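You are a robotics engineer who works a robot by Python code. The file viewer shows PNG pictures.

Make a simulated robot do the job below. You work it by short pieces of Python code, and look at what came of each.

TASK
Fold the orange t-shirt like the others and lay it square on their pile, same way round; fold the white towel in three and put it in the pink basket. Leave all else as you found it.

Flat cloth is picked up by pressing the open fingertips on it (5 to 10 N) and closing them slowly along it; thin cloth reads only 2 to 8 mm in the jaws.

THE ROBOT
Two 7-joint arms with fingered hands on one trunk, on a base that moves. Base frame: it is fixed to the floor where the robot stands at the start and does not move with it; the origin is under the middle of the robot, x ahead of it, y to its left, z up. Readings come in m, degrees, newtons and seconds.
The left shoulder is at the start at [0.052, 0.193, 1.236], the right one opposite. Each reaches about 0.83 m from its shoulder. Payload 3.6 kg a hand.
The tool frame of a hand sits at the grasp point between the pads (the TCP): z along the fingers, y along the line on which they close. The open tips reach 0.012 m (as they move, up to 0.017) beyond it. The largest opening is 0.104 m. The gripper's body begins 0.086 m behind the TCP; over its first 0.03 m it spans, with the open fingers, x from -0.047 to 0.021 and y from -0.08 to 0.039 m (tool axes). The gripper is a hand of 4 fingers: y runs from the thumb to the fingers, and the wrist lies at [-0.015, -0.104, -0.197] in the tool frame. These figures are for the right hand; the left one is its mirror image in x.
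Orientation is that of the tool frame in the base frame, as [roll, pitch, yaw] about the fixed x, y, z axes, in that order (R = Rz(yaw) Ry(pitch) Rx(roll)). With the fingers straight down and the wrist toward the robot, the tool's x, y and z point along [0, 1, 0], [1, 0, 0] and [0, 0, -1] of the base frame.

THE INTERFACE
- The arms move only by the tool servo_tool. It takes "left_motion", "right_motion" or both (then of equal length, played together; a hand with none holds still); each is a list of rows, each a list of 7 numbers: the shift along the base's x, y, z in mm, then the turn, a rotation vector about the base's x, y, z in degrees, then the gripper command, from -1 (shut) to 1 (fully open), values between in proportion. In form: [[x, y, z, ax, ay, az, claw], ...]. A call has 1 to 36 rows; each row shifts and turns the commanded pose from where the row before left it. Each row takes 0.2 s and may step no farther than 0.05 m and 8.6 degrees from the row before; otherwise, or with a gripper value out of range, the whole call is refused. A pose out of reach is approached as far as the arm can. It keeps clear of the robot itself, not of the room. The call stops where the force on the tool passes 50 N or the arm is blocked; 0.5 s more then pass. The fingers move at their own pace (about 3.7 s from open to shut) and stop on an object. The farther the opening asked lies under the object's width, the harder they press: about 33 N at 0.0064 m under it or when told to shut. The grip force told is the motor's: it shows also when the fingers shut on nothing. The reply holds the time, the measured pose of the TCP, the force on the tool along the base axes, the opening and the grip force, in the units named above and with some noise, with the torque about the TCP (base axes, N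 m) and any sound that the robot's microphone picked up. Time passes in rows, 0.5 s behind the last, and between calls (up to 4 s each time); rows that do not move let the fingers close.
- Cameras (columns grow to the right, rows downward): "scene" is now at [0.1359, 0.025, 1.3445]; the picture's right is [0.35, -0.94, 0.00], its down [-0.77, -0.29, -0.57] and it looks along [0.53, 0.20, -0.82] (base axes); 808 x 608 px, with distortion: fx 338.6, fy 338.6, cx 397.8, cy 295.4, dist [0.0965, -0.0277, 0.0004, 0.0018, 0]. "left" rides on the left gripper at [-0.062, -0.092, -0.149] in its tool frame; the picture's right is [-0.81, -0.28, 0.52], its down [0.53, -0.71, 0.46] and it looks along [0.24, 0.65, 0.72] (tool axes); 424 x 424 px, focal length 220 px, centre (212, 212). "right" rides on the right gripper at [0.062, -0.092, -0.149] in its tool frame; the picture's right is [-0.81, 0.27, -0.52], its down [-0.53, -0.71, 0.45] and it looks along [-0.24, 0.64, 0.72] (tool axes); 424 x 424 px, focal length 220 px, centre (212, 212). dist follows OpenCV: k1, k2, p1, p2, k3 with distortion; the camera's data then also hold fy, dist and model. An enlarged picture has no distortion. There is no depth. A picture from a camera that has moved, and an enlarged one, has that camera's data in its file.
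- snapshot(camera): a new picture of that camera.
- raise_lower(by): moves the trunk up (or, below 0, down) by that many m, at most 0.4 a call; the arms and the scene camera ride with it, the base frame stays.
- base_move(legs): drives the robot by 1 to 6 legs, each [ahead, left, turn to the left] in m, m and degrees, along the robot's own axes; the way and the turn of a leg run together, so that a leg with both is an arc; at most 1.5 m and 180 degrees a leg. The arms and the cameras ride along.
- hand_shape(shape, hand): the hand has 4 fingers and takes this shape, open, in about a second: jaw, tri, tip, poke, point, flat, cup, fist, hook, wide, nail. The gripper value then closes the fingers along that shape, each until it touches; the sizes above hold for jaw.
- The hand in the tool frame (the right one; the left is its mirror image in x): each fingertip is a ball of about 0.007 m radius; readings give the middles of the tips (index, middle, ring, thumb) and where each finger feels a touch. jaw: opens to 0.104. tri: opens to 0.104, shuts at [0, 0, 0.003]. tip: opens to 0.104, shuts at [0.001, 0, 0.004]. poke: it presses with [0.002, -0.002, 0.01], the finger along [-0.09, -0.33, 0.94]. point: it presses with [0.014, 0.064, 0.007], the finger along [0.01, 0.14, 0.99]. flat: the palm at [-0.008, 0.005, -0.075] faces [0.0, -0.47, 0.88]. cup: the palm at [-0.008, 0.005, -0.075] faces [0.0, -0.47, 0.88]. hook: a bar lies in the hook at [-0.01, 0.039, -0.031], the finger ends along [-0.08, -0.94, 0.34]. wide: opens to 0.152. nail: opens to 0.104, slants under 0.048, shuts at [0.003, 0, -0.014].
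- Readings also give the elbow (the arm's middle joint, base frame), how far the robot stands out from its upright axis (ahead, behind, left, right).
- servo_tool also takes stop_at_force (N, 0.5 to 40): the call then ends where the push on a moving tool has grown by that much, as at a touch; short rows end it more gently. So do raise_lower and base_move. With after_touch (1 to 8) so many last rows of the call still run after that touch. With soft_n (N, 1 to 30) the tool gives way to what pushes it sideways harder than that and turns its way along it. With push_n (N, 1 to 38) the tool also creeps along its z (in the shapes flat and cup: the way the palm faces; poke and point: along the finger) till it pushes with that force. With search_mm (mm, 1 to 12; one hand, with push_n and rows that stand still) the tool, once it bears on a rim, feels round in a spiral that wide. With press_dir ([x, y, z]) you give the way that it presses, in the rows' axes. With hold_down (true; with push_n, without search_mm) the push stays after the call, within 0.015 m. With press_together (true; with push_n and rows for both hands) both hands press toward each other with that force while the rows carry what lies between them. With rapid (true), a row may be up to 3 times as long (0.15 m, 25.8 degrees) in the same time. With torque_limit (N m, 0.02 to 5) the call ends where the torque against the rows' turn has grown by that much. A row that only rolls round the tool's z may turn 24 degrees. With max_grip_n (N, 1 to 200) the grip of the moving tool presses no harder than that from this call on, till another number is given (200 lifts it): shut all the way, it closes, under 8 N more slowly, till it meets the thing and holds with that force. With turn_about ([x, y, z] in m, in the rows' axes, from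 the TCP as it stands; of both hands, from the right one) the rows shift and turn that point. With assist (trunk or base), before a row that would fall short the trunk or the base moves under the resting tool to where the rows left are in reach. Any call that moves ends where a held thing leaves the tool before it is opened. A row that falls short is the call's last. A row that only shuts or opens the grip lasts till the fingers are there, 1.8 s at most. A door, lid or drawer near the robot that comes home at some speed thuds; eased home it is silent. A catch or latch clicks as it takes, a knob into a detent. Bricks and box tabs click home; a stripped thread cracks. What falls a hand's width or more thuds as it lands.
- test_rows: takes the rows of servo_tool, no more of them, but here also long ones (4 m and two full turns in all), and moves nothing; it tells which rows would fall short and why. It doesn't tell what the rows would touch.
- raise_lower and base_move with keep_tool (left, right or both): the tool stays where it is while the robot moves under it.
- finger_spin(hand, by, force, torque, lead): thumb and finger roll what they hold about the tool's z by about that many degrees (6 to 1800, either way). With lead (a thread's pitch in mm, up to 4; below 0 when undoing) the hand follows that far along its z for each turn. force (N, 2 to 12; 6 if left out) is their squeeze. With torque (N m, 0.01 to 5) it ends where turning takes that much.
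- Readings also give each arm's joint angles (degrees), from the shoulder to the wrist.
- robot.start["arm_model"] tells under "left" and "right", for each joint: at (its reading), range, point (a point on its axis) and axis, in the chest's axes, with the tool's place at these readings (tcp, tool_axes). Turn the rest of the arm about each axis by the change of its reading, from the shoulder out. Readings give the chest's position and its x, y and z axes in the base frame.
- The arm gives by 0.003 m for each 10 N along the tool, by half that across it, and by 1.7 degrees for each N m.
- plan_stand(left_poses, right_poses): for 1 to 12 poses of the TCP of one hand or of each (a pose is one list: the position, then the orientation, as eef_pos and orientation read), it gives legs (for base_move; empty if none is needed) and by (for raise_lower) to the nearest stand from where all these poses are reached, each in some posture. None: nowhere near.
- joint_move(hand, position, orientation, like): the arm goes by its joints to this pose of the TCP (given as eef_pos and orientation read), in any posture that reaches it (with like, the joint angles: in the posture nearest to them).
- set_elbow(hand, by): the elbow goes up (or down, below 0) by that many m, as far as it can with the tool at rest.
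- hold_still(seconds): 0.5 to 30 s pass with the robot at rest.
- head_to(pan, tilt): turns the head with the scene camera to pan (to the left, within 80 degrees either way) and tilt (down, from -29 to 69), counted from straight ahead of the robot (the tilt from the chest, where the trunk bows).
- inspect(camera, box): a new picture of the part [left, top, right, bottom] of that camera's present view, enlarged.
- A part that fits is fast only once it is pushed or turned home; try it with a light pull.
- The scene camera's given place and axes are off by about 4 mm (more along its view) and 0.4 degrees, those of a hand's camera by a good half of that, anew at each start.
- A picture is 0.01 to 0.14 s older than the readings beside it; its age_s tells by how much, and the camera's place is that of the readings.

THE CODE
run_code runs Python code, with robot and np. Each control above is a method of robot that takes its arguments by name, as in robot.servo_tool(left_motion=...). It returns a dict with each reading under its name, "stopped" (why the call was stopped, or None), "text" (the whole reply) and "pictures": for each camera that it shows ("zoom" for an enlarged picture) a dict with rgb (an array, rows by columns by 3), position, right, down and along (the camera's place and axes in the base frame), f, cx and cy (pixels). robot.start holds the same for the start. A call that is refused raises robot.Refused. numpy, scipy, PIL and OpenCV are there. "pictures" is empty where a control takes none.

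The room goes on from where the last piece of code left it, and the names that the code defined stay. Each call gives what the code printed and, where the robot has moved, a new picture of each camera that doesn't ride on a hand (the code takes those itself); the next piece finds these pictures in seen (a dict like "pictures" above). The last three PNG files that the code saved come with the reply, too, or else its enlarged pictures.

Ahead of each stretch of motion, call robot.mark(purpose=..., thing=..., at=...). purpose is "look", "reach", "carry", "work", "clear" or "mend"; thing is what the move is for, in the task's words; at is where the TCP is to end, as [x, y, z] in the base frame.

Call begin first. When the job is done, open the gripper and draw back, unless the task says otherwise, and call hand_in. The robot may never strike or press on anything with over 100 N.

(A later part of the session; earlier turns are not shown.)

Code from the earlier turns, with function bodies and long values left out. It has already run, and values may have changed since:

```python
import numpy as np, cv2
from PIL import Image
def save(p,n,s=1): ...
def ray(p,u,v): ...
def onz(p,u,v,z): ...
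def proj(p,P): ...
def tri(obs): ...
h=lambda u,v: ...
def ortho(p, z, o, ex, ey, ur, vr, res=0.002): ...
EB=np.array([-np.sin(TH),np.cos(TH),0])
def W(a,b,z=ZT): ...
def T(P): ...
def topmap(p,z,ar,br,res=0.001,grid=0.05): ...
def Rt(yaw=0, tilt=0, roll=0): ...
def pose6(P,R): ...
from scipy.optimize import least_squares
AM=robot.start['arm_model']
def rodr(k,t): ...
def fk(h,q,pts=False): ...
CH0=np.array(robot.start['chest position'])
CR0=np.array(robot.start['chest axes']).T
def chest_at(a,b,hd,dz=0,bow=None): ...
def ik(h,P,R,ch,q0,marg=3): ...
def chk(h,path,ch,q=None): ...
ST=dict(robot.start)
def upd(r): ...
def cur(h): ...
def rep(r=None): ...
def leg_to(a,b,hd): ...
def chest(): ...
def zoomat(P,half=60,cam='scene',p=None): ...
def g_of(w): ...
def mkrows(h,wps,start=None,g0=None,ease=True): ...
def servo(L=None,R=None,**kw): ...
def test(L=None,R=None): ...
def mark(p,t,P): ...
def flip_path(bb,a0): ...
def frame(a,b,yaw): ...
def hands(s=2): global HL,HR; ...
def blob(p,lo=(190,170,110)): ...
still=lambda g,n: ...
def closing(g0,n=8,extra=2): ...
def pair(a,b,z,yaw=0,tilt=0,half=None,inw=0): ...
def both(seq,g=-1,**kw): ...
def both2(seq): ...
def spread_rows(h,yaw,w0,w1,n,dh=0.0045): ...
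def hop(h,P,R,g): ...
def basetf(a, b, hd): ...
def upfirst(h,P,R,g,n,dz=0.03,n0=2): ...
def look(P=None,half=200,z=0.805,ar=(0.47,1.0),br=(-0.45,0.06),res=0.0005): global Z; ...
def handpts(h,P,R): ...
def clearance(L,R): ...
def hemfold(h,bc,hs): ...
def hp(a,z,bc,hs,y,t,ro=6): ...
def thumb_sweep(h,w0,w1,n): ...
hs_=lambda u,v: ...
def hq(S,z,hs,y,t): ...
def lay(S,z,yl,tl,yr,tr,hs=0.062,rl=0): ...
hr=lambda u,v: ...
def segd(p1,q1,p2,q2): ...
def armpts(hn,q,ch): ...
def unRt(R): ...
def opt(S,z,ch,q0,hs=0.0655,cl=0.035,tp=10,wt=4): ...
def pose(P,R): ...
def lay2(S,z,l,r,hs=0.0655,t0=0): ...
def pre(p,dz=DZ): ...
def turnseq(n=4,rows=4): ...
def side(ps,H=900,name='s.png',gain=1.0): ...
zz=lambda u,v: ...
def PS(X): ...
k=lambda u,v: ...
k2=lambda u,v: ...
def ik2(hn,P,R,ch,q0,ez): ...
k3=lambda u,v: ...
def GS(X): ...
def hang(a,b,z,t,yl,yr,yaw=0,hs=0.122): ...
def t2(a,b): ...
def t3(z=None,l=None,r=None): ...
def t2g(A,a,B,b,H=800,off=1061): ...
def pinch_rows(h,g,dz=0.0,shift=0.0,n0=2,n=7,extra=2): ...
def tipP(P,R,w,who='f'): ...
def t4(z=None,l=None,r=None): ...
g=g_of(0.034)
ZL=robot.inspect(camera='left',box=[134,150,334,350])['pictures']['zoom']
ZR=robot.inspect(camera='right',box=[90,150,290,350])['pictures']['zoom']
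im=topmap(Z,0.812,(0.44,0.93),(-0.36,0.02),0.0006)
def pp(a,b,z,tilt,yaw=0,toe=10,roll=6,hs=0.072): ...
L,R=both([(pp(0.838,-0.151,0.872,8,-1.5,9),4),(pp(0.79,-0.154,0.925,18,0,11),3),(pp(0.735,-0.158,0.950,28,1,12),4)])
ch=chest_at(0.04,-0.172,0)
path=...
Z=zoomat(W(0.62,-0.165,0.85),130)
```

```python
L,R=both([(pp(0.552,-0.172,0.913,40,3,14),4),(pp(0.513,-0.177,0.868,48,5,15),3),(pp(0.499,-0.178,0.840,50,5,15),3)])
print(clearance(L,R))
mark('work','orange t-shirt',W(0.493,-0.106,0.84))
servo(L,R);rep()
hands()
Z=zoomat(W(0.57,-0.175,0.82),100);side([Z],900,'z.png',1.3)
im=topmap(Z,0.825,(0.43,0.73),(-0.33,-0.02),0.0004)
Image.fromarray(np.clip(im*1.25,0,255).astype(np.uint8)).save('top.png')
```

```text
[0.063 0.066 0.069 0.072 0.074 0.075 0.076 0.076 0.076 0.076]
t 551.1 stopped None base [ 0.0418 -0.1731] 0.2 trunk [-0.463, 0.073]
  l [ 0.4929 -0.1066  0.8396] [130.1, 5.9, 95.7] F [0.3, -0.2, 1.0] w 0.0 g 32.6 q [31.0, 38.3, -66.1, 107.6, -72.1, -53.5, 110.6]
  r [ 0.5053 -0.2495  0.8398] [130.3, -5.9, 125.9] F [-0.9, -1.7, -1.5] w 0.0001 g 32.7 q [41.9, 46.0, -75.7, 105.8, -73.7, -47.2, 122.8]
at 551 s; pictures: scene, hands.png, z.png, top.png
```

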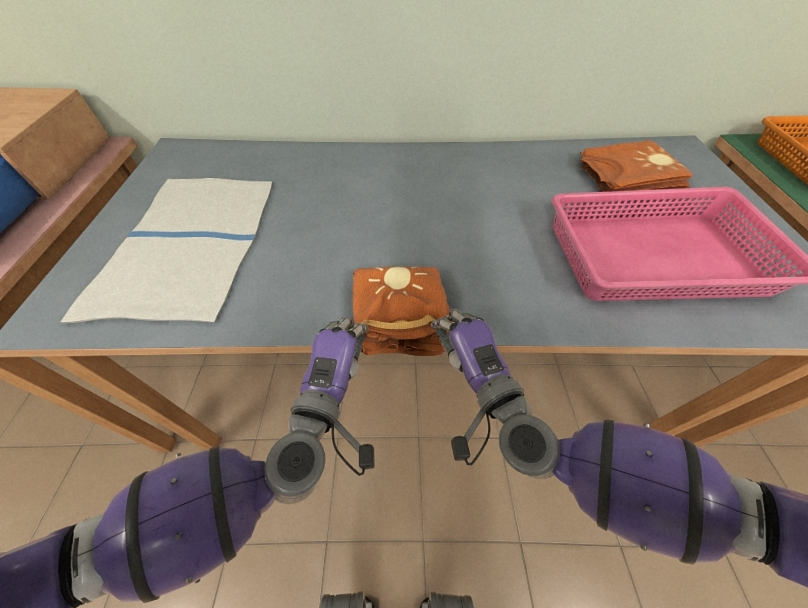

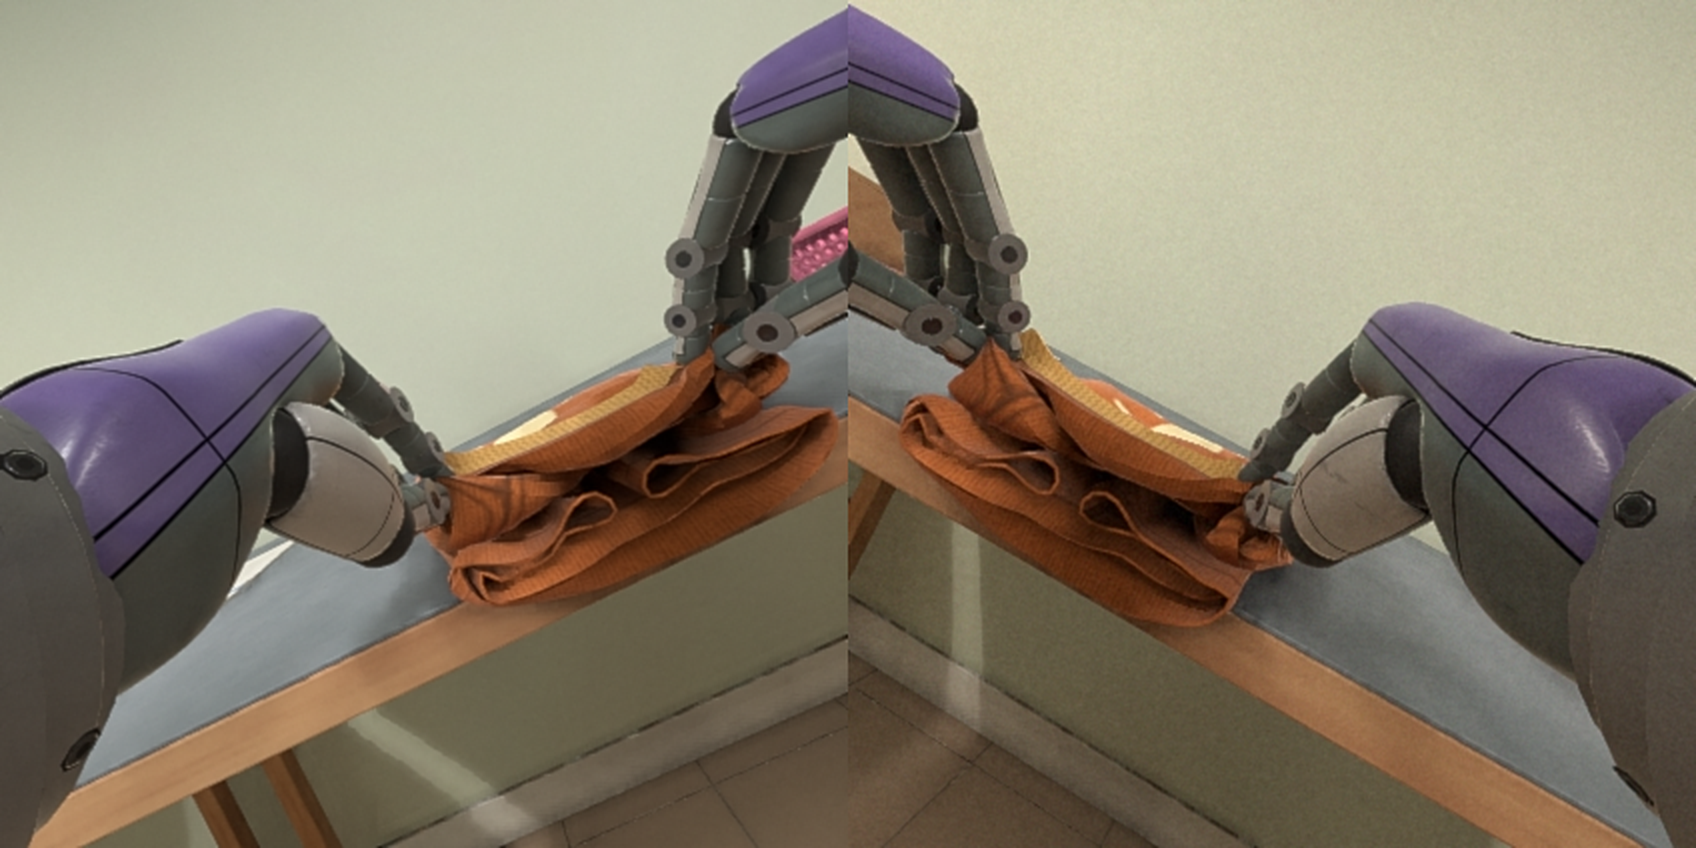

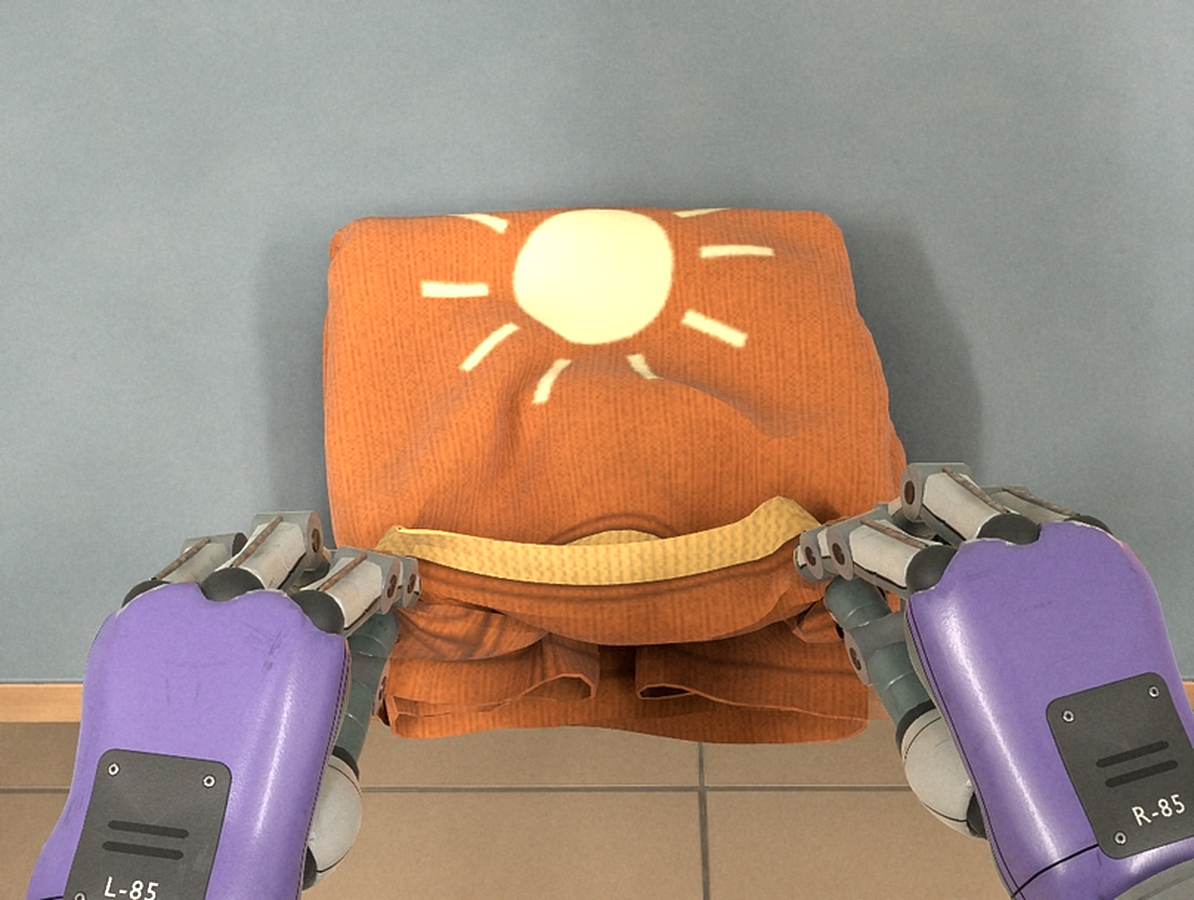

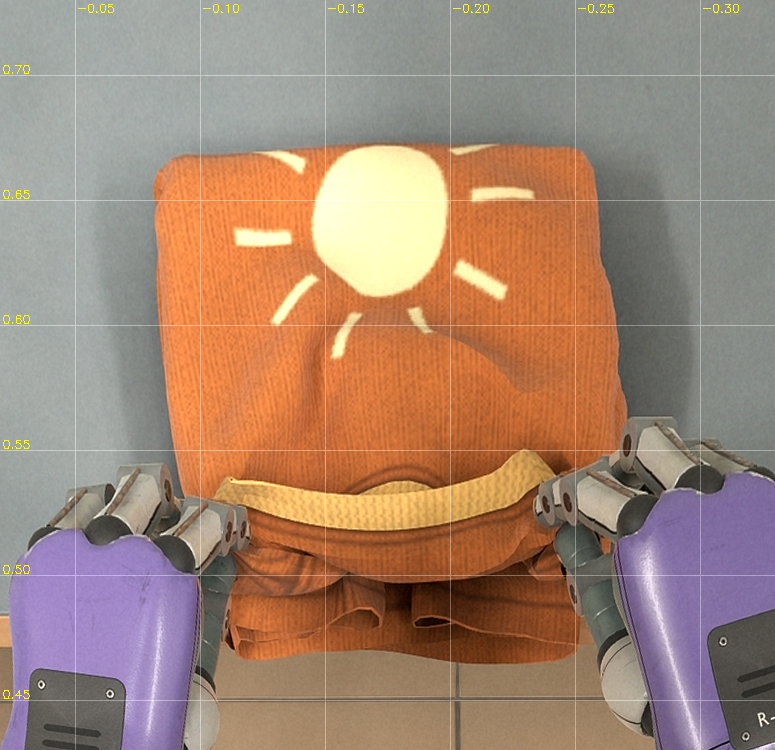

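```python
L,R=both([(pp(0.497,-0.178,0.829,50,5,15),2),(pp(0.478,-0.179,0.826,55,4,15),4)])
mark('work','orange t-shirt',W(0.473,-0.107,0.826))
servo(L,R);rep()
hands()
Z=zoomat(W(0.57,-0.175,0.82),100)
im=topmap(Z,0.815,(0.42,0.72),(-0.33,-0.02),0.0004)
Image.fromarray(np.clip(im*1.25,0,255).astype(np.uint8)).save('top.png')
```

```text
t 552.9 stopped None base [ 0.0419 -0.1731] 0.2 trunk [-0.463, 0.073]
  l [ 0.4733 -0.1074  0.8258] [124.9, 6.1, 95.0] F [0.5, -0.4, 0.6] w 0.0 g 33.0 q [29.3, 37.2, -69.5, 102.3, -84.6, -58.1, 120.8]
  r [ 0.4832 -0.2509  0.8254] [125.1, -6.2, 124.9] F [-0.6, -1.5, -2.1] w 0.0001 g 32.9 q [37.6, 43.8, -77.0, 101.3, -85.9, -53.9, 130.9]
at 553 s; pictures: scene, hands.png, top.png
```

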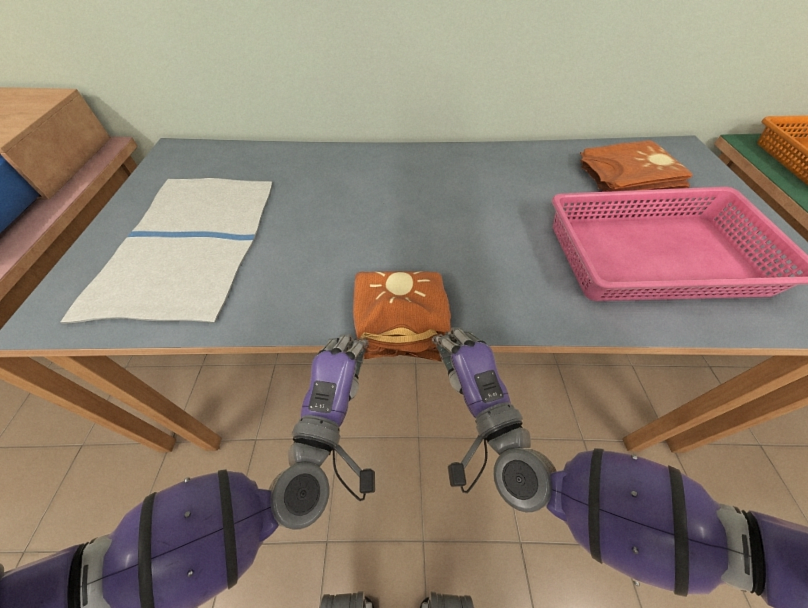

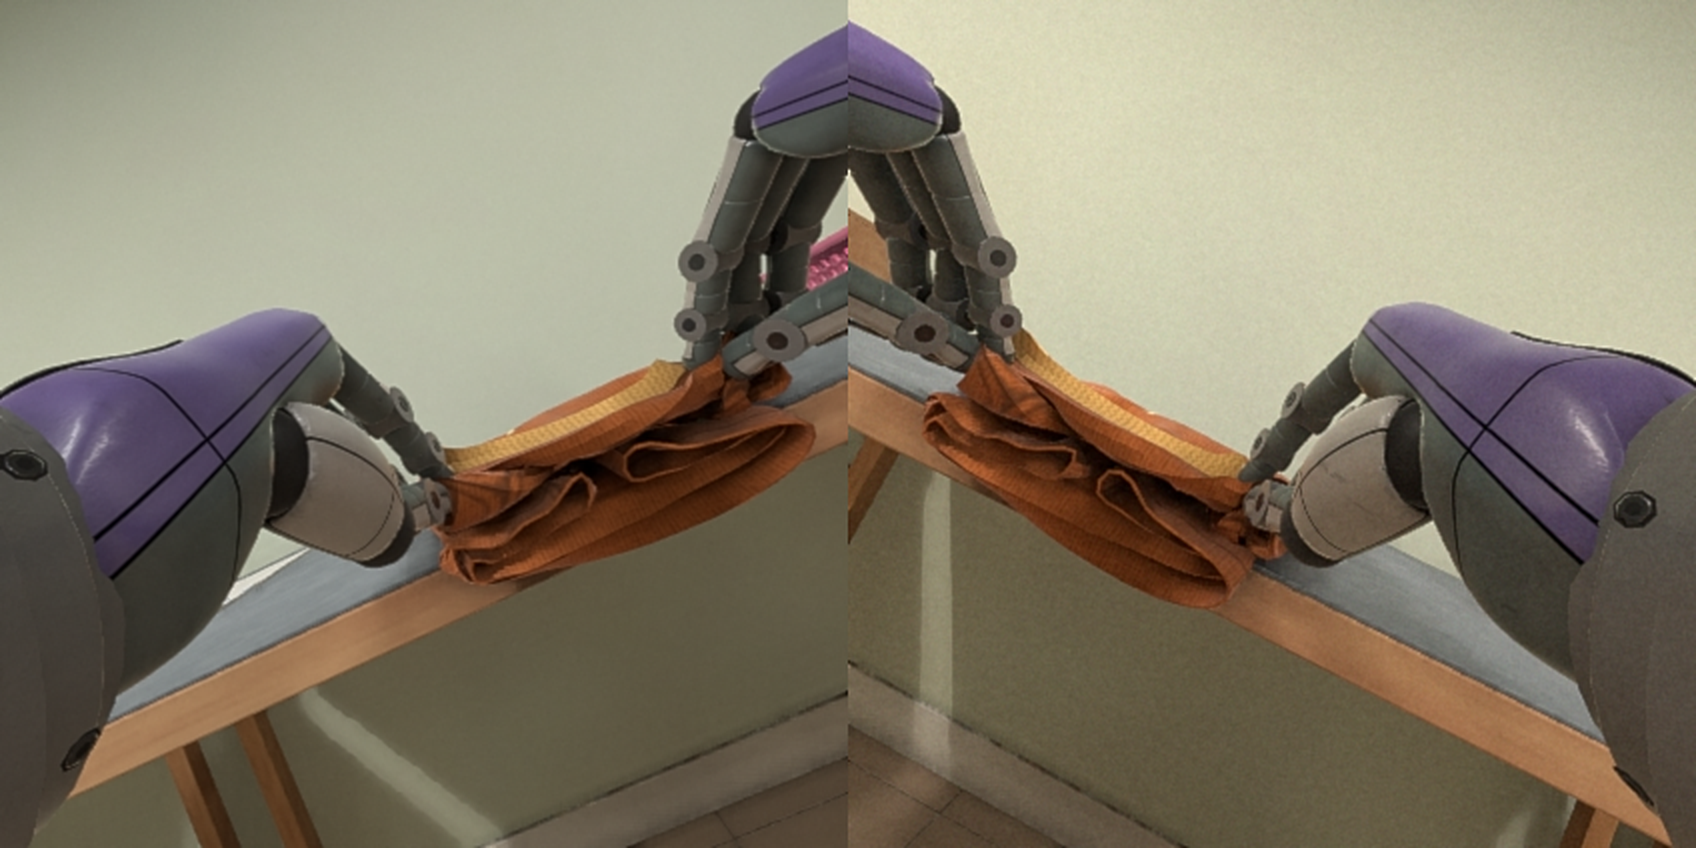

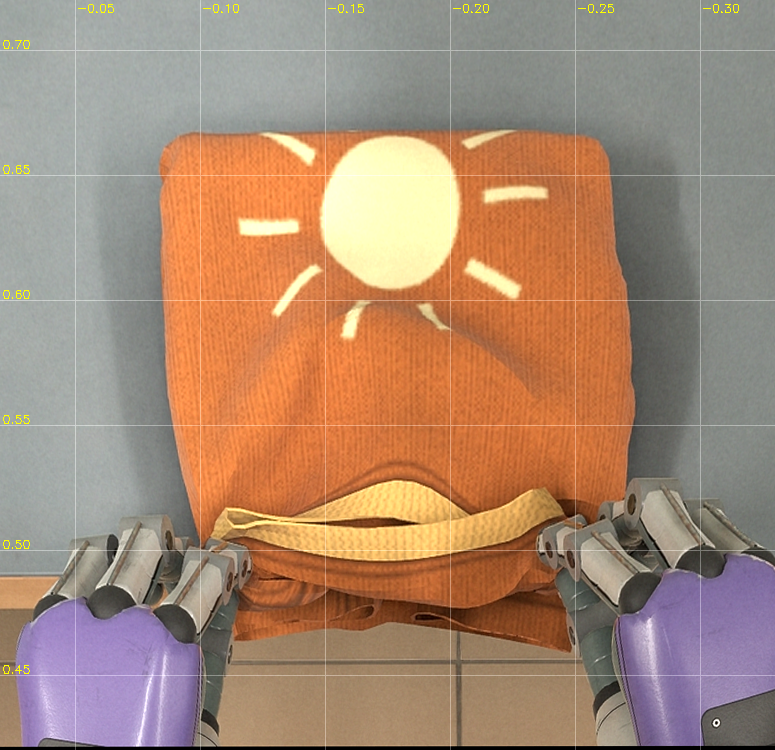

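```python
g=g_of(0.026)
mark('clear','orange t-shirt',W(0.44,-0.107,0.826))
servo(still(g,1),still(g,1))
L,R=both([(pp(0.468,-0.179,0.826,55,4,15),2),(pp(0.425,-0.180,0.820,55,3,15),5)],g=g)
servo(L,R);rep()
hands()
Z=zoomat(W(0.55,-0.175,0.82),90);side([Z],1000,'z.png',1.3)
```

```text
t 556.1 stopped None base [ 0.0418 -0.1731] 0.2 trunk [-0.463, 0.073]
  l [ 0.4211 -0.1082  0.8206] [125.0, 6.1, 94.1] F [0.2, -0.3, 0.5] w 0.0251 g 0.0 q [23.6, 39.4, -71.7, 105.7, -89.9, -61.8, 121.3]
  r [ 0.4286 -0.252   0.8205] [125.1, -6.3, 123.5] F [-1.0, -1.7, -2.1] w 0.0272 g 0.0 q [32.1, 45.4, -80.0, 105.6, -88.8, -61.0, 128.3]
at 556 s; pictures: scene, hands.png, z.png
```

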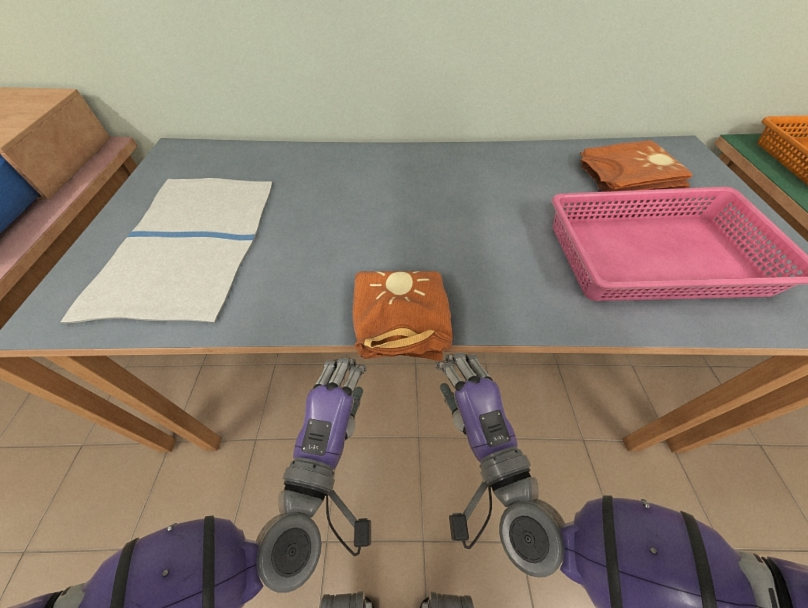

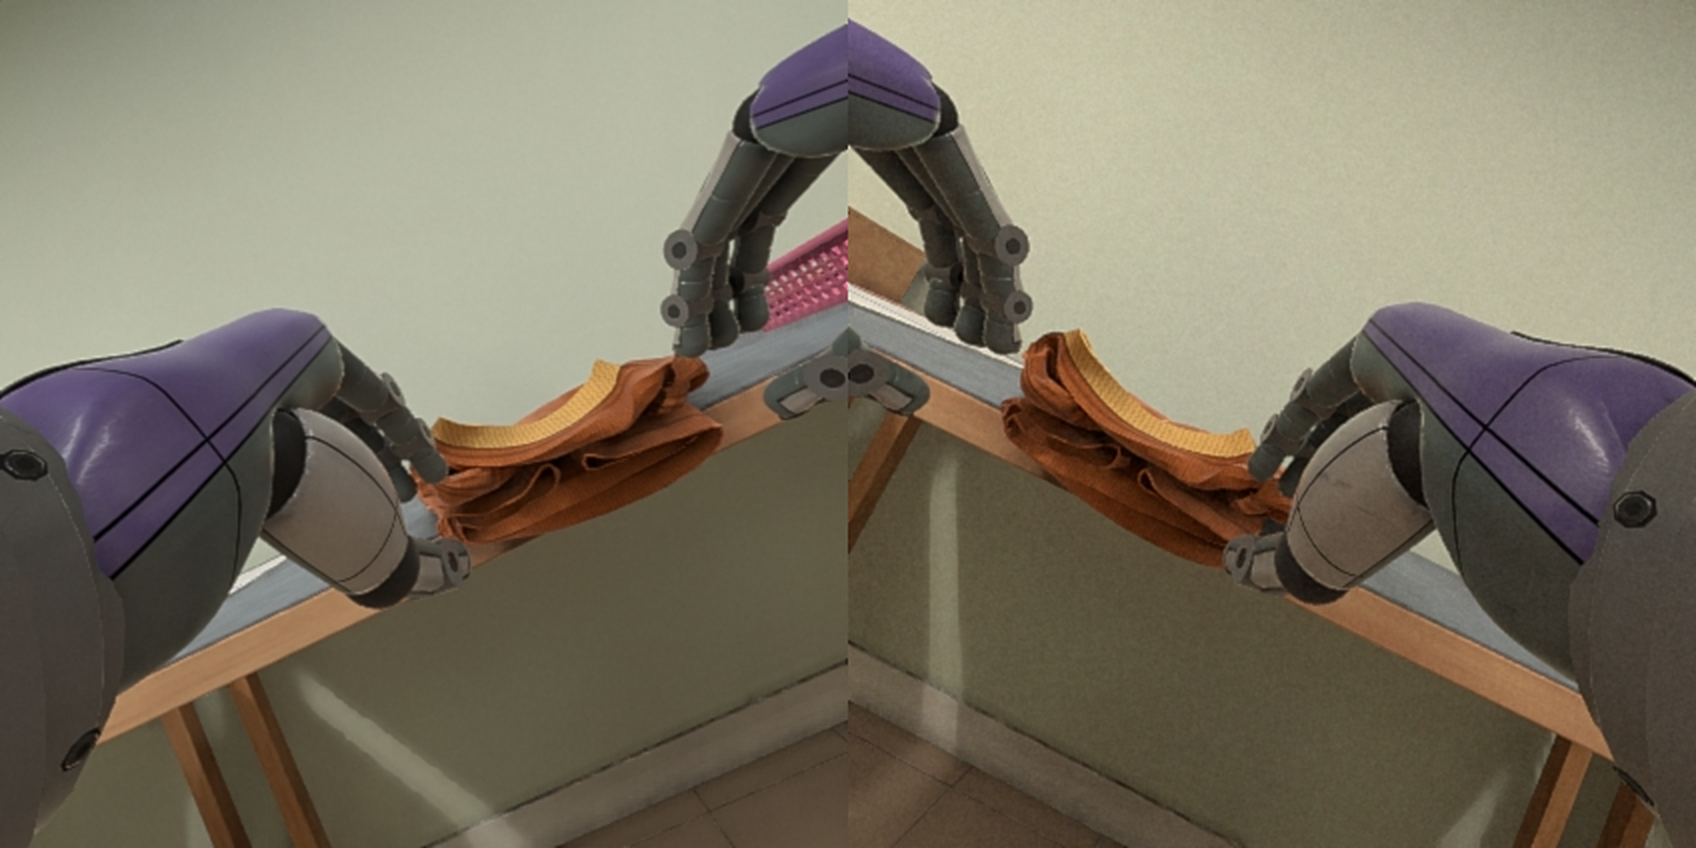

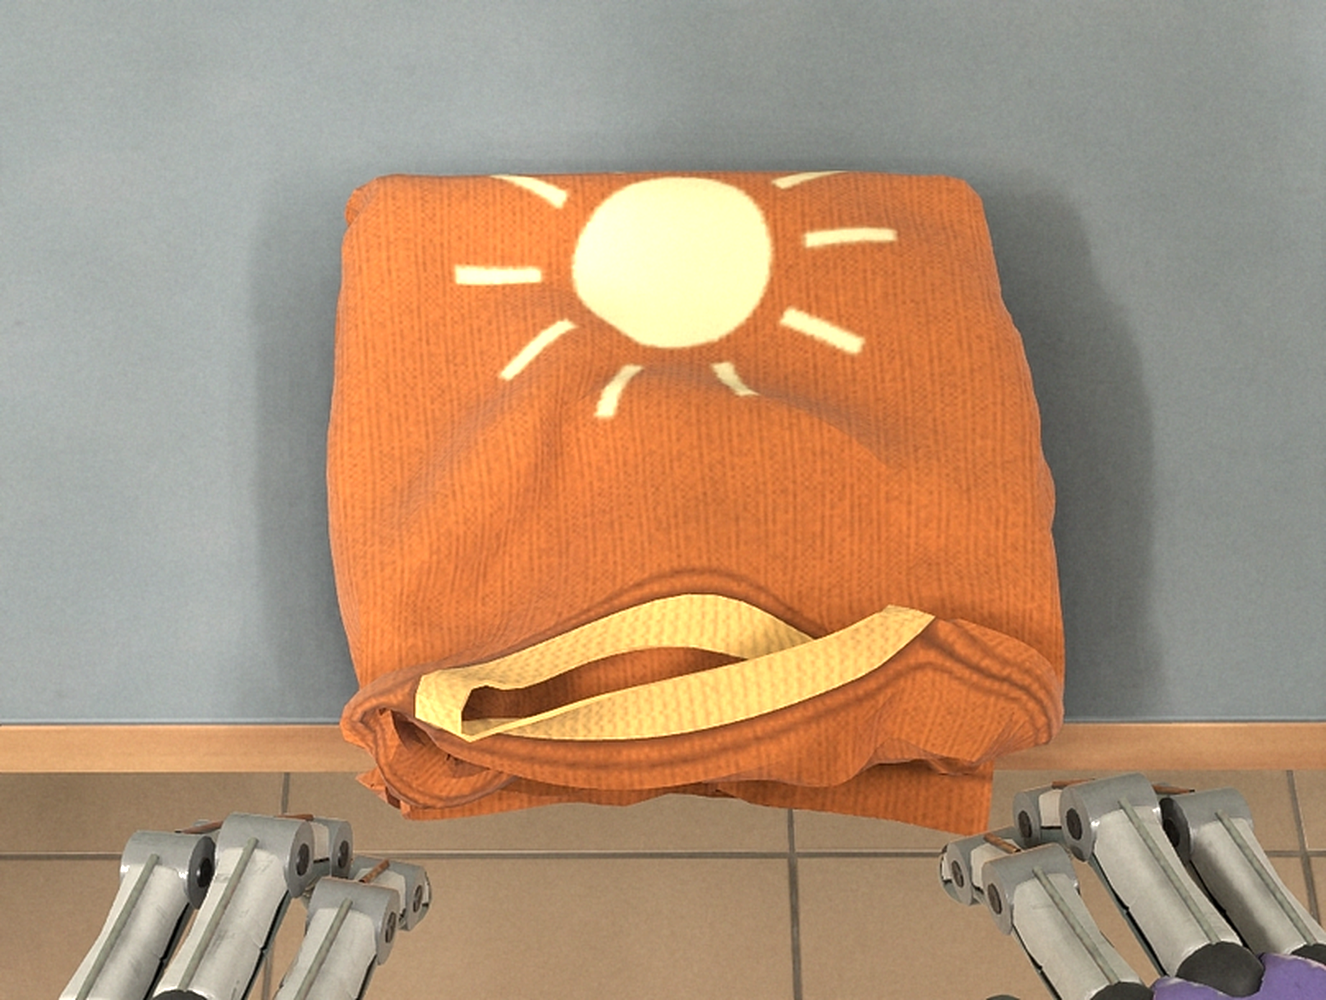

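```python
ZL=robot.inspect(camera='left',box=[200,140,380,320])['pictures']['zoom']
ZR=robot.inspect(camera='right',box=[60,140,240,320])['pictures']['zoom']
side([ZL,ZR],848,'s.png',1.6)
sz=Z['rgb'].shape[0]/1000
print('R tip',t4((893,606),(598,360),(1250,429)))
print('L tip',t4((470,738),(440,418),(1078,330)))
print('hem R corner',t4((988,835),(720,428),None))
print('flap R inner',t4((722,790),(585,463),(1142,478)))
print('hem L corner',t4((405,818),(470,540),(1005,440)))
print('R shoulder',t4((1060,715),(705,368),None))
print('L shoulder',t4((342,735),None,(1025,365)))
```

```text
R tip (array([ 0.501, -0.226,  0.85 ]), [0.0011, 0.0008, 0.0014])
L tip (array([ 0.462, -0.129,  0.856]), [0.0021, 0.0002, 0.002])
hem R corner (array([ 0.473, -0.253,  0.79 ]), [0.0006, 0.0006])
flap R inner (array([ 0.479, -0.187,  0.801]), [0.0008, 0.0006, 0.0013])
hem L corner (array([ 0.477, -0.112,  0.79 ]), [0.0019, 0.0031, 0.0025])
R shoulder (array([ 0.489, -0.27 ,  0.819]), [0.0012, 0.0012])
L shoulder (array([ 0.48 , -0.098,  0.828]), [0.0005, 0.0005])
at 556 s; pictures: s.png
```

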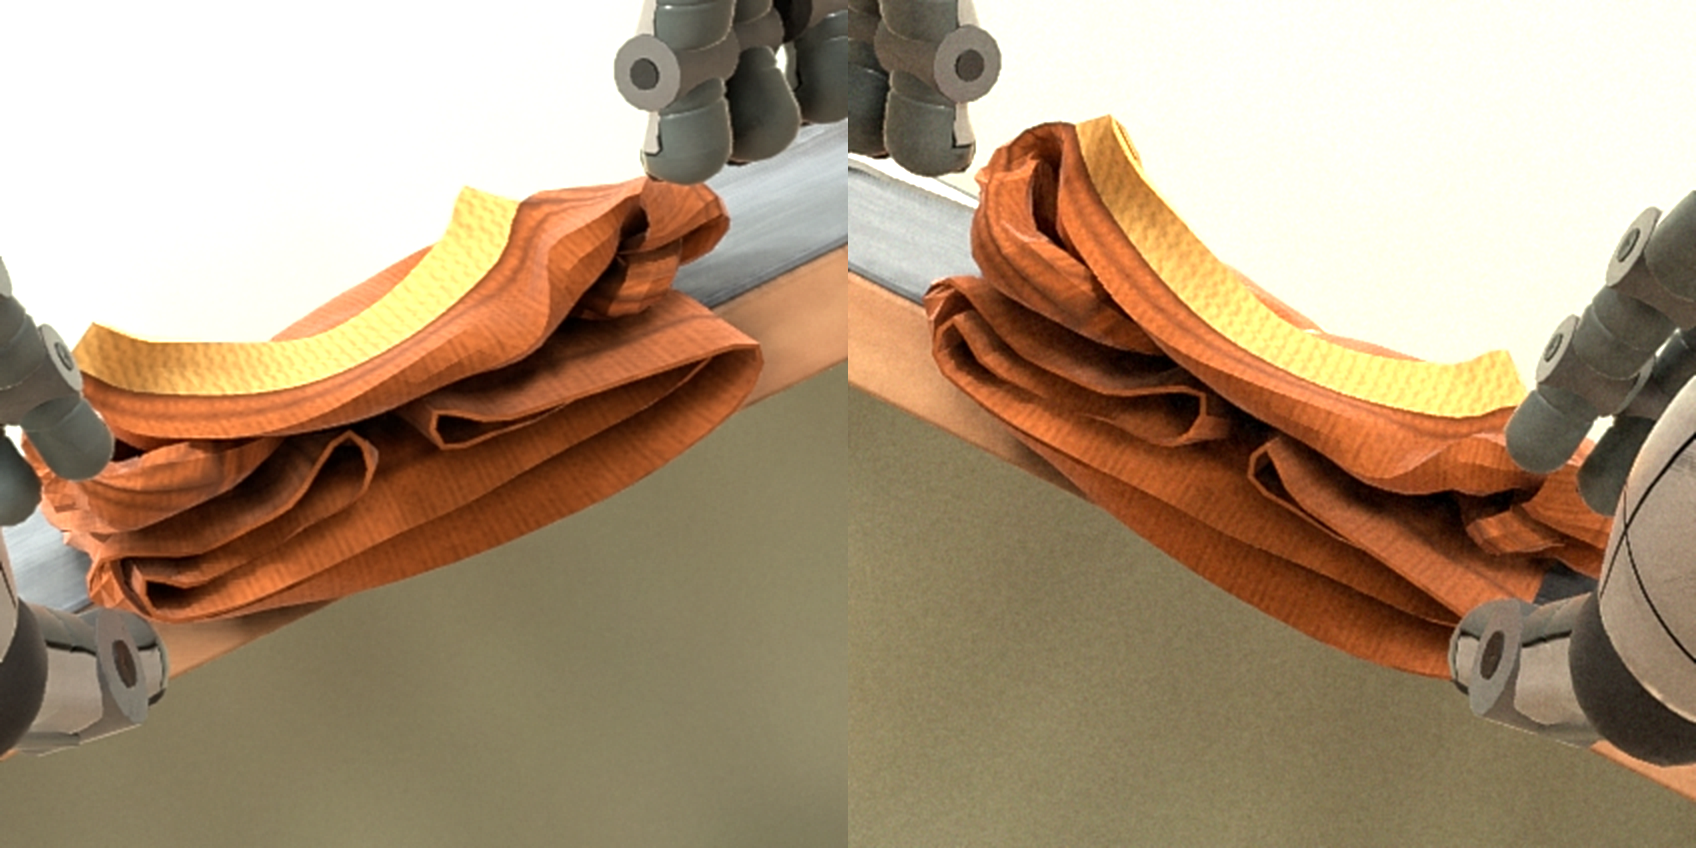

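```python
print(CH0,CR0,[ (k,ST[k]) for k in ST if 'stand' in k or 'chest' in k or 'out' in k])
Zp=zoomat(W(1.03,-0.78,0.84),67)
im=topmap(Zp,0.839,(0.90,1.17),(-0.94,-0.62),0.0004)
Image.fromarray(np.clip(im*1.15,0,255).astype(np.uint8)).save('top.png')
```

```text
[ 0.0332 -0.      1.2437] [[ 0.9314  0.      0.3641]
 [ 0.      1.      0.    ]
 [-0.3641  0.      0.9314]] [('stands out', [0.42, 0.26, 0.44, 0.46]), ('chest position', [0.1213, -0.1462, 1.2421]), ('chest axes', [[0.8944, 0.255, -0.3675], [-0.2741, 0.9617, 0.0001], [0.3535, 0.1007, 0.93]]), ("left joints allow a turn about the tool's z of", [80.0, -120.0]), ("right joints allow a turn about the tool's z of", [170.0, -280.0]), ('left hand out of reach, approached as far as the arm can', 'row 4 (row 4: the arm is stretched; short by 0.009 m and 1.0 degrees)')]
at 556 s; pictures: top.png
```

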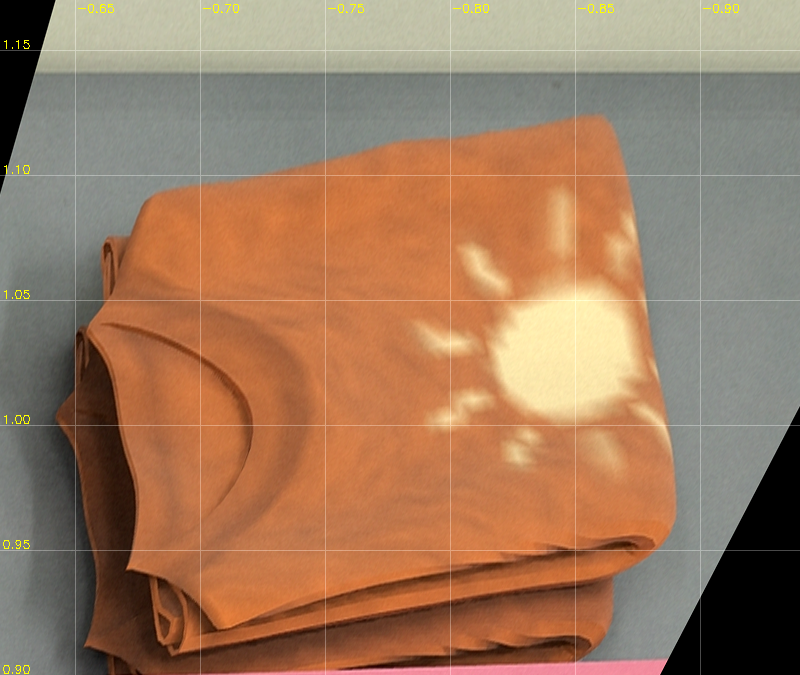

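```python
PF=frame(1.047,-0.882,100)
HS=0.063
def pick(toeL,toeR,roll=6,tilt=55):
    return {'left':Rt(-toeL,tilt,-roll).T@EB,'right':Rt(toeR,tilt,roll).T@EB}
U=W(np.cos(np.radians(10)),np.sin(np.radians(10)),0)-W(0,0,0)
def opt2(S,z,ch,q0,uT,tp,cl=0.035,wt=4):
    rg=np.array(AM['left']['range']+AM['right']['range']);lo=rg[:,0]+6;hi=rg[:,1]-6;lo[3]=lo[10]=22
    q0=np.clip(q0,lo+1e-3,hi-1e-3);zp=Rt(-80,tp)[:,2]
    def f(q,full=False):
        Pl,Rl,A,ra=armpts('left',q[:7],ch);Pr,Rr,B,rb=armpts('right',q[7:],ch)
        d=(np.linalg.norm(A[:,None]-B[None],axis=2)-ra[:,None]-rb[None])
        low=np.concatenate([A[3:,2]-ra[3:],B[3:,2]-rb[3:]])
        if full: return Pl,Rl,Pr,Rr,d.min(),low.min()
        return np.concatenate([(Pl-PF(S,-HS,z))*3000,(Pr-PF(S,HS,z))*3000,(Rl@uT['left']-U)*12,(Rr@uT['right']-U)*12,(Rl[:,2]-zp)*wt*2,(Rr[:,2]-zp)*wt*2,np.minimum(d-cl,0).ravel()*600,np.minimum(low-0.895,0)*600,(q-q0)*0.005])
    s=least_squares(f,q0,bounds=(lo,hi),max_nfev=60)
    Pl,Rl,Pr,Rr,d,low=f(s.x,True)
    tw=[np.degrees(np.arccos(min(1,R_@uT[k]@U))) for k,R_ in(('left',Rl),('right',Rr))]
    return s.x,s.cost,Rl,Rr,np.round(tw),round(d,3),round(low,3)
import time;t0=time.time()
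uT=pick(15,15)
q00=np.array([85,20,-70,50,80,-50,-40, 90,10,-85,50,-20,-70,120.])
for bb,hd,dz in [(-0.85,-9,-0.1),(-0.75,-10,-0.1),(-0.68,-15,-0.1),(-0.75,-20,-0.1),(-0.75,0,-0.1),(-0.75,10,-0.1),(-0.75,-10,-0.18)]:
    ch=chest_at(0.385,bb,hd,dz);q=q00
    print(bb,hd,dz)
    for S,z,tp in [(0.0,1.01,5),(0.175,0.865,40)]:
        q,c,Rl,Rr,tw,d,low=opt2(S,z,ch,q,uT,tp)
        print('   ',S,round(c,1),unRt(Rl),unRt(Rr),tw,d,low,q.round(0))
print(time.time()-t0)
```

```text
-0.85 -9 -0.1
    0.0 32.4 [-70.  21.   1.] [-53.  14.  23.] [24. 22.] 0.035 0.919 [ 107.   16.  -61.   26.  113.  -65.  -63.   75.  -16.  -38.   85.  -29. -109.   80.]
    0.175 56.0 [-71.  27.   0.] [-72. -19.  26.] [24. 14.] 0.048 0.917 [ 90.  32. -57.  22. 129. -72. -91.  95. -17. -84.  60.  39. -89. 143.]
-0.75 -10 -0.1
    0.0 22.7 [-68.  24.   2.] [-71.  -2.  16.] [26.  6.] 0.039 1.063 [ 106.    7.  -57.   25.  104.  -56.  -57.  110.   12.  -76.   78.   47. -109.  120.]
    0.175 28.1 [-72.  37.  -2.] [-70.   2.  15.] [22.  5.] 0.035 0.895 [  85.   27.  -53.   28.  135.  -65.  -92.   98.  -17.  -90.   56.   40. -104.  135.]
-0.68 -15 -0.1
    0.0 28.0 [-69.  27.   1.] [-59.   9.  18.] [25. 15.] 0.041 0.987 [ 107.    6.  -64.   22.  114.  -49.  -59.   91.   10.  -54.   87.   13. -109.   92.]
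    0.175 19.0 [-77.  37.  -3.] [-68.  11.  13.] [18.  5.] 0.035 0.895 [  86.   29.  -63.   32.  144.  -61.  -91.   93.  -15.  -85.   60.   23. -109.  126.]
-0.75 -20 -0.1
    0.0 16.1 [-75.  19.  -2.] [-62.  11.  17.] [18. 12.] 0.035 0.957 [ 108.   18.  -59.   23.  108.  -66.  -59.   83.  -17.  -40.   74.  -19. -109.   80.]
    0.175 38.4 [-81.  34.  -4.] [-67.  -8.  25.] [13. 14.] 0.056 0.901 [ 84.  35. -41.  22. 124. -79. -92.  97. -17. -89.  65.  37. -90. 137.]
-0.75 0 -0.1
    0.0 65.5 [-60.  30.   5.] [-41.  48.   8.] [35. 25.] 0.034 0.898 [ 110.   -4.  -87.   22.  138.  -39.  -64.   73.   17.  -57.  104.  -37. -109.   74.]
    0.175 50.1 [-67.  30.   1.] [-58.  -0.  21.] [27. 19.] 0.051 0.911 [  94.   14.  -74.   22.  142.  -57.  -90.   82.    5.  -69.   85.   16. -109.  124.]
-0.75 10 -0.1
    0.0 108.6 [-50.  40.   6.] [-27.  48.   9.] [46. 39.] 0.033 0.922 [ 105.  -15.  -82.   22.  141.  -24.  -71.   70.   41.  -56.  122.  -24. -105.   81.]
    0.175 68.3 [-58.  30.   5.] [-62.  -9.  21.] [37. 17.] 0.064 0.911 [  94.    2.  -76.   22.  139.  -46.  -88.   83.   21.  -68.   96.   29. -109.  134.]
-0.75 -10 -0.18
    0.0 45.9 [-68.  28.   1.] [-46.   9.  24.] [26. 29.] 0.075 0.949 [ 112.    6.  -50.   22.  102.  -60.  -56.   99.   15.  -53.   95.   24. -109.   93.]
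    0.175 30.9 [-78.  35.  -4.] [-57.   6.  17.] [16. 18.] 0.035 0.899 [  95.   24.  -45.   22.  122.  -77.  -83.  103.  -10.  -83.   72.   35. -109.  126.]
6.398961067199707
at 556 s; pictures: none, as the robot has not moved
```

```python
q00=np.array([106,7,-57,25,104,-56,-57, 110,12,-76,78,47,-105,120.])
res=[]
for toeL,toeR in [(3,22),(3,32)]:
  uT=pick(toeL,toeR)
  for bb,hd,dz in [(-0.68,-12,-0.1),(-0.72,-12,-0.1),(-0.70,-16,-0.1),(-0.74,-16,-0.1),(-0.72,-15,-0.06)]:
    ch=chest_at(0.382,bb,hd,dz);q=q00
    print(toeL,toeR,bb,hd,dz)
    for S,z,tp in [(0.0,1.01,10),(0.10,0.955,22),(0.175,0.865,35)]:
        q,c,Rl,Rr,tw,d,low=opt2(S,z,ch,q,uT,tp,cl=0.04)
        print('   ',S,round(c,1),unRt(Rl),unRt(Rr),tw,d,low,q.round(0).astype(int))
```

```text
3 22 -0.68 -12 -0.1
    0.0 14.1 [-66.  31.   2.] [-71.   4.  15.] [16.  6.] 0.04 1.053 [ 104    2  -55   22  107  -46  -60  111   16  -79   78   43 -108  116]
    0.1 6.7 [-75.  32.  -3.] [-66.  12.  15.] [6. 5.] 0.04 0.996 [  97   14  -52   24  118  -61  -73  110    3  -93   78   43 -109  130]
    0.175 12.0 [-72.  37.  -3.] [-62.  15.  15.] [10.  6.] 0.04 0.895 [  86   28  -65   36  144  -53  -88  101  -10 -100   69   36 -105  136]
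3 22 -0.72 -12 -0.1
    0.0 11.4 [-69.  29.   1.] [-71.   3.  16.] [13.  5.] 0.04 1.057 [ 105    6  -54   22  108  -53  -62  111   11  -80   76   44 -108  119]
    0.1 7.0 [-75.  30.  -3.] [-66.  10.  15.] [6. 5.] 0.04 0.999 [  96   19  -51   29  116  -64  -71  110   -3  -92   72   44 -109  129]
    0.175 14.1 [-71.  37.  -3.] [-64.  11.  16.] [11.  6.] 0.04 0.895 [  86   32  -67   37  149  -55  -90  100  -15  -98   62   38 -103  136]
3 22 -0.7 -16 -0.1
    0.0 9.8 [-71.  28.   0.] [-71.   4.  16.] [11.  5.] 0.04 1.059 [ 105    9  -54   22  108  -55  -61  112    8  -80   73   44 -105  116]
    0.1 5.6 [-78.  30.  -4.] [-66.  15.  15.] [4. 5.] 0.04 0.999 [  99   24  -65   31  131  -62  -73  109   -7  -91   70   38 -109  126]
    0.175 11.5 [-74.  33.  -3.] [-60.  17.  16.] [7. 7.] 0.04 0.902 [  87   36  -70   39  147  -56  -87   92  -17  -91   62   19 -106  126]
3 22 -0.74 -16 -0.1
    0.0 8.2 [-73.  26.  -0.] [-71.   3.  16.] [9. 5.] 0.04 1.063 [ 106   13  -54   22  109  -61  -63  112    2  -80   70   44 -106  118]
    0.1 6.0 [-77.  30.  -4.] [-66.  13.  15.] [5. 5.] 0.04 0.999 [  97   30  -62   36  129  -63  -72  108  -14  -90   63   38 -109  126]
    0.175 18.7 [-76.  33.  -4.] [-60.   7.  22.] [5. 9.] 0.04 0.902 [ 86  34 -58  29 138 -68 -89  94 -17 -90  64  27 -99 132]
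3 22 -0.72 -15 -0.06
    0.0 9.7 [-71.  27.   1.] [-71.   3.  16.] [11.  5.] 0.04 1.061 [ 102    9  -54   22  108  -54  -65  108    7  -82   74   42 -104  120]
    0.1 6.7 [-75.  30.  -3.] [-66.  11.  15.] [6. 5.] 0.04 1.0 [  94   25  -61   32  129  -59  -76  103   -8  -90   68   36 -107  128]
    0.175 15.9 [-72.  31.  -2.] [-61.  11.  19.] [10.  8.] 0.04 0.908 [  86   34  -73   35  150  -54  -92   88  -17  -90   60   18 -100  130]
3 32 -0.68 -12 -0.1
    0.0 16.4 [-66.  31.   2.] [-62.  10.  19.] [16.  8.] 0.04 1.054 [ 104    2  -55   22  107  -46  -59  108   21  -78   88   36 -104  114]
    0.1 8.3 [-75.  30.  -3.] [-58.  19.  17.] [6. 7.] 0.04 0.999 [  98   14  -54   24  118  -61  -72  108    6  -93   86   32 -109  127]
    0.175 10.2 [-72.  30.  -2.] [-49.  34.  11.] [9. 7.] 0.04 0.898 [  91   28  -74   38  143  -51  -82   99  -12 -109   71   22 -109  131]
3 32 -0.72 -12 -0.1
    0.0 13.5 [-69.  28.   1.] [-61.  10.  20.] [14.  7.] 0.04 1.059 [ 105    6  -55   22  107  -53  -61  110   16  -82   87   38 -105  118]
    0.1 8.4 [-75.  30.  -3.] [-58.  18.  18.] [6. 7.] 0.04 1.0 [  98   20  -59   29  123  -62  -71  108   -1  -93   81   35 -109  129]
    0.175 12.1 [-71.  29.  -2.] [-47.  33.  13.] [10.  7.] 0.04 0.898 [  92   33  -78   40  148  -52  -85   95  -17 -105   65   16 -108  128]
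3 32 -0.7 -16 -0.1
    0.0 11.7 [-70.  26.   0.] [-61.  11.  20.] [12.  7.] 0.04 1.062 [ 106    9  -55   22  107  -55  -59  111   13  -83   84   37 -101  116]
    0.1 7.0 [-76.  27.  -4.] [-56.  22.  16.] [4. 7.] 0.04 1.005 [ 100   25  -68   32  130  -61  -69  107   -4  -94   78   29 -109  124]
    0.175 9.9 [-75.  32.  -4.] [-48.  32.  13.] [6. 7.] 0.04 0.901 [  91   35  -79   36  154  -57  -89   85  -17  -91   65   -3 -107  116]
3 32 -0.74 -16 -0.1
    0.0 9.9 [-72.  24.  -0.] [-60.  12.  20.] [10.  7.] 0.04 1.067 [ 107   12  -56   22  107  -61  -60  112    7  -85   82   37 -103  119]
    0.1 7.5 [-76.  27.  -4.] [-57.  20.  17.] [5. 7.] 0.04 1.004 [ 100   31  -70   37  133  -61  -70  107  -10  -93   73   31 -108  125]
    0.175 16.1 [-75.  33.  -4.] [-50.  18.  21.] [6. 8.] 0.04 0.902 [  88   36  -69   32  148  -64  -90   89  -17  -90   67   11 -102  125]
3 32 -0.72 -15 -0.06
    0.0 11.5 [-70.  25.   1.] [-61.  10.  20.] [12.  7.] 0.04 1.064 [ 102    9  -55   22  107  -54  -63  107   12  -85   85   35 -100  120]
    0.1 7.8 [-75.  26.  -3.] [-55.  22.  17.] [6. 6.] 0.04 1.006 [  99   25  -76   32  138  -57  -75  102   -5  -95   77   25 -107  127]
    0.175 13.4 [-73.  29.  -3.] [-46.  29.  16.] [8. 9.] 0.04 0.906 [  90   32  -83   29  158  -58  -94   79  -17  -90   62   -7 -101  118]
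at 556 s; pictures: none, as the robot has not moved
```

```python
def idxP(h,P,R,w):
    sep=w+0.0145;return P-R@np.array([0.006 if h=='right' else -0.006,sep/2,0.003])
w=0.085;g=g_of(w)
RLs,RRs=Rt(-5,46,-4),Rt(22,46,4)
def rake(a,z): return (idxP('left',W(a,-0.127,z),RLs,w),RLs),(idxP('right',W(a,-0.232,z),RRs,w),RRs)
seq=[(rake(0.47,0.878),g,5),(rake(0.528,0.872),g,4),(rake(0.531,0.840),g,3),(rake(0.495,0.837),g,3),(rake(0.452,0.833),g,4)]
L=mkrows('left',[(*p[0],g_,n) for p,g_,n in seq],g0=g);R=mkrows('right',[(*p[1],g_,n) for p,g_,n in seq],g0=g)
print(clearance(L,R));test(L,R)
for p,_,_ in seq:
    print([T(p[i][0]+p[i][1]@np.array([0,-(w+0.0145)/2,0.002])).round(3) for i in (0,1)])
```

```text
[0.068 0.063 0.059 0.055 0.051 0.049 0.049 0.05  0.05  0.05  0.05  0.05  0.05  0.05  0.05  0.05  0.05  0.05  0.05 ]
every row is in reach
left fingertips at the last pose, as now bent (base frame): [[0.45, -0.003, 0.811], [0.447, 0.013, 0.81], [0.441, 0.03, 0.812], [0.421, -0.005, 0.782]]
right fingertips at the last pose, as now bent (base frame): [[0.482, -0.11, 0.811], [0.492, -0.123, 0.81], [0.501, -0.138, 0.811], [0.461, -0.131, 0.782]]
[array([ 0.401, -0.12 ,  0.807]), array([ 0.406, -0.259,  0.807])]
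[array([ 0.459, -0.12 ,  0.801]), array([ 0.464, -0.259,  0.801])]
[array([ 0.462, -0.12 ,  0.769]), array([ 0.467, -0.259,  0.769])]
[array([ 0.426, -0.12 ,  0.766]), array([ 0.431, -0.259,  0.766])]
[array([ 0.383, -0.12 ,  0.762]), array([ 0.388, -0.259,  0.762])]
at 556 s; pictures: scene
```

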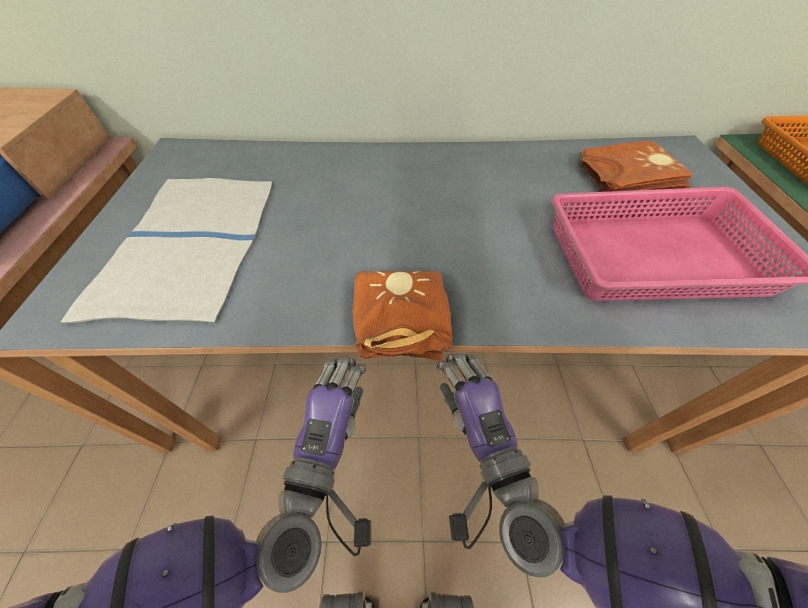

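```python
seq=[(rake(0.465,0.878),g,7),(rake(0.523,0.870),g,5),(rake(0.529,0.840),g,3),(rake(0.495,0.837),g,3),(rake(0.452,0.833),g,4)]
L=mkrows('left',[(*p[0],g_,n) for p,g_,n in seq],g0=g);R=mkrows('right',[(*p[1],g_,n) for p,g_,n in seq],g0=g)
mark('work','orange t-shirt',rake(0.452,0.833)[0][0])
servo(L,R);rep()
hands()
Z=zoomat(W(0.55,-0.175,0.82),90);side([Z],1000,'z.png',1.3)
```

```text
t 561.1 stopped None base [ 0.0419 -0.1731] 0.2 trunk [-0.463, 0.073]
  l [ 0.4157 -0.1195  0.7984] [134.1, 3.8, 100.6] F [0.2, 0.0, 0.6] w 0.0871 g 0.0 q [21.1, 34.0, -69.1, 107.3, -78.1, -63.0, 106.8]
  r [ 0.4195 -0.2498  0.799 ] [134.2, -3.8, 127.9] F [-0.6, -1.6, -1.6] w 0.0848 g 0.0 q [33.5, 48.4, -80.3, 108.7, -80.7, -52.0, 121.6]
at 562 s; pictures: scene, hands.png, z.png
```

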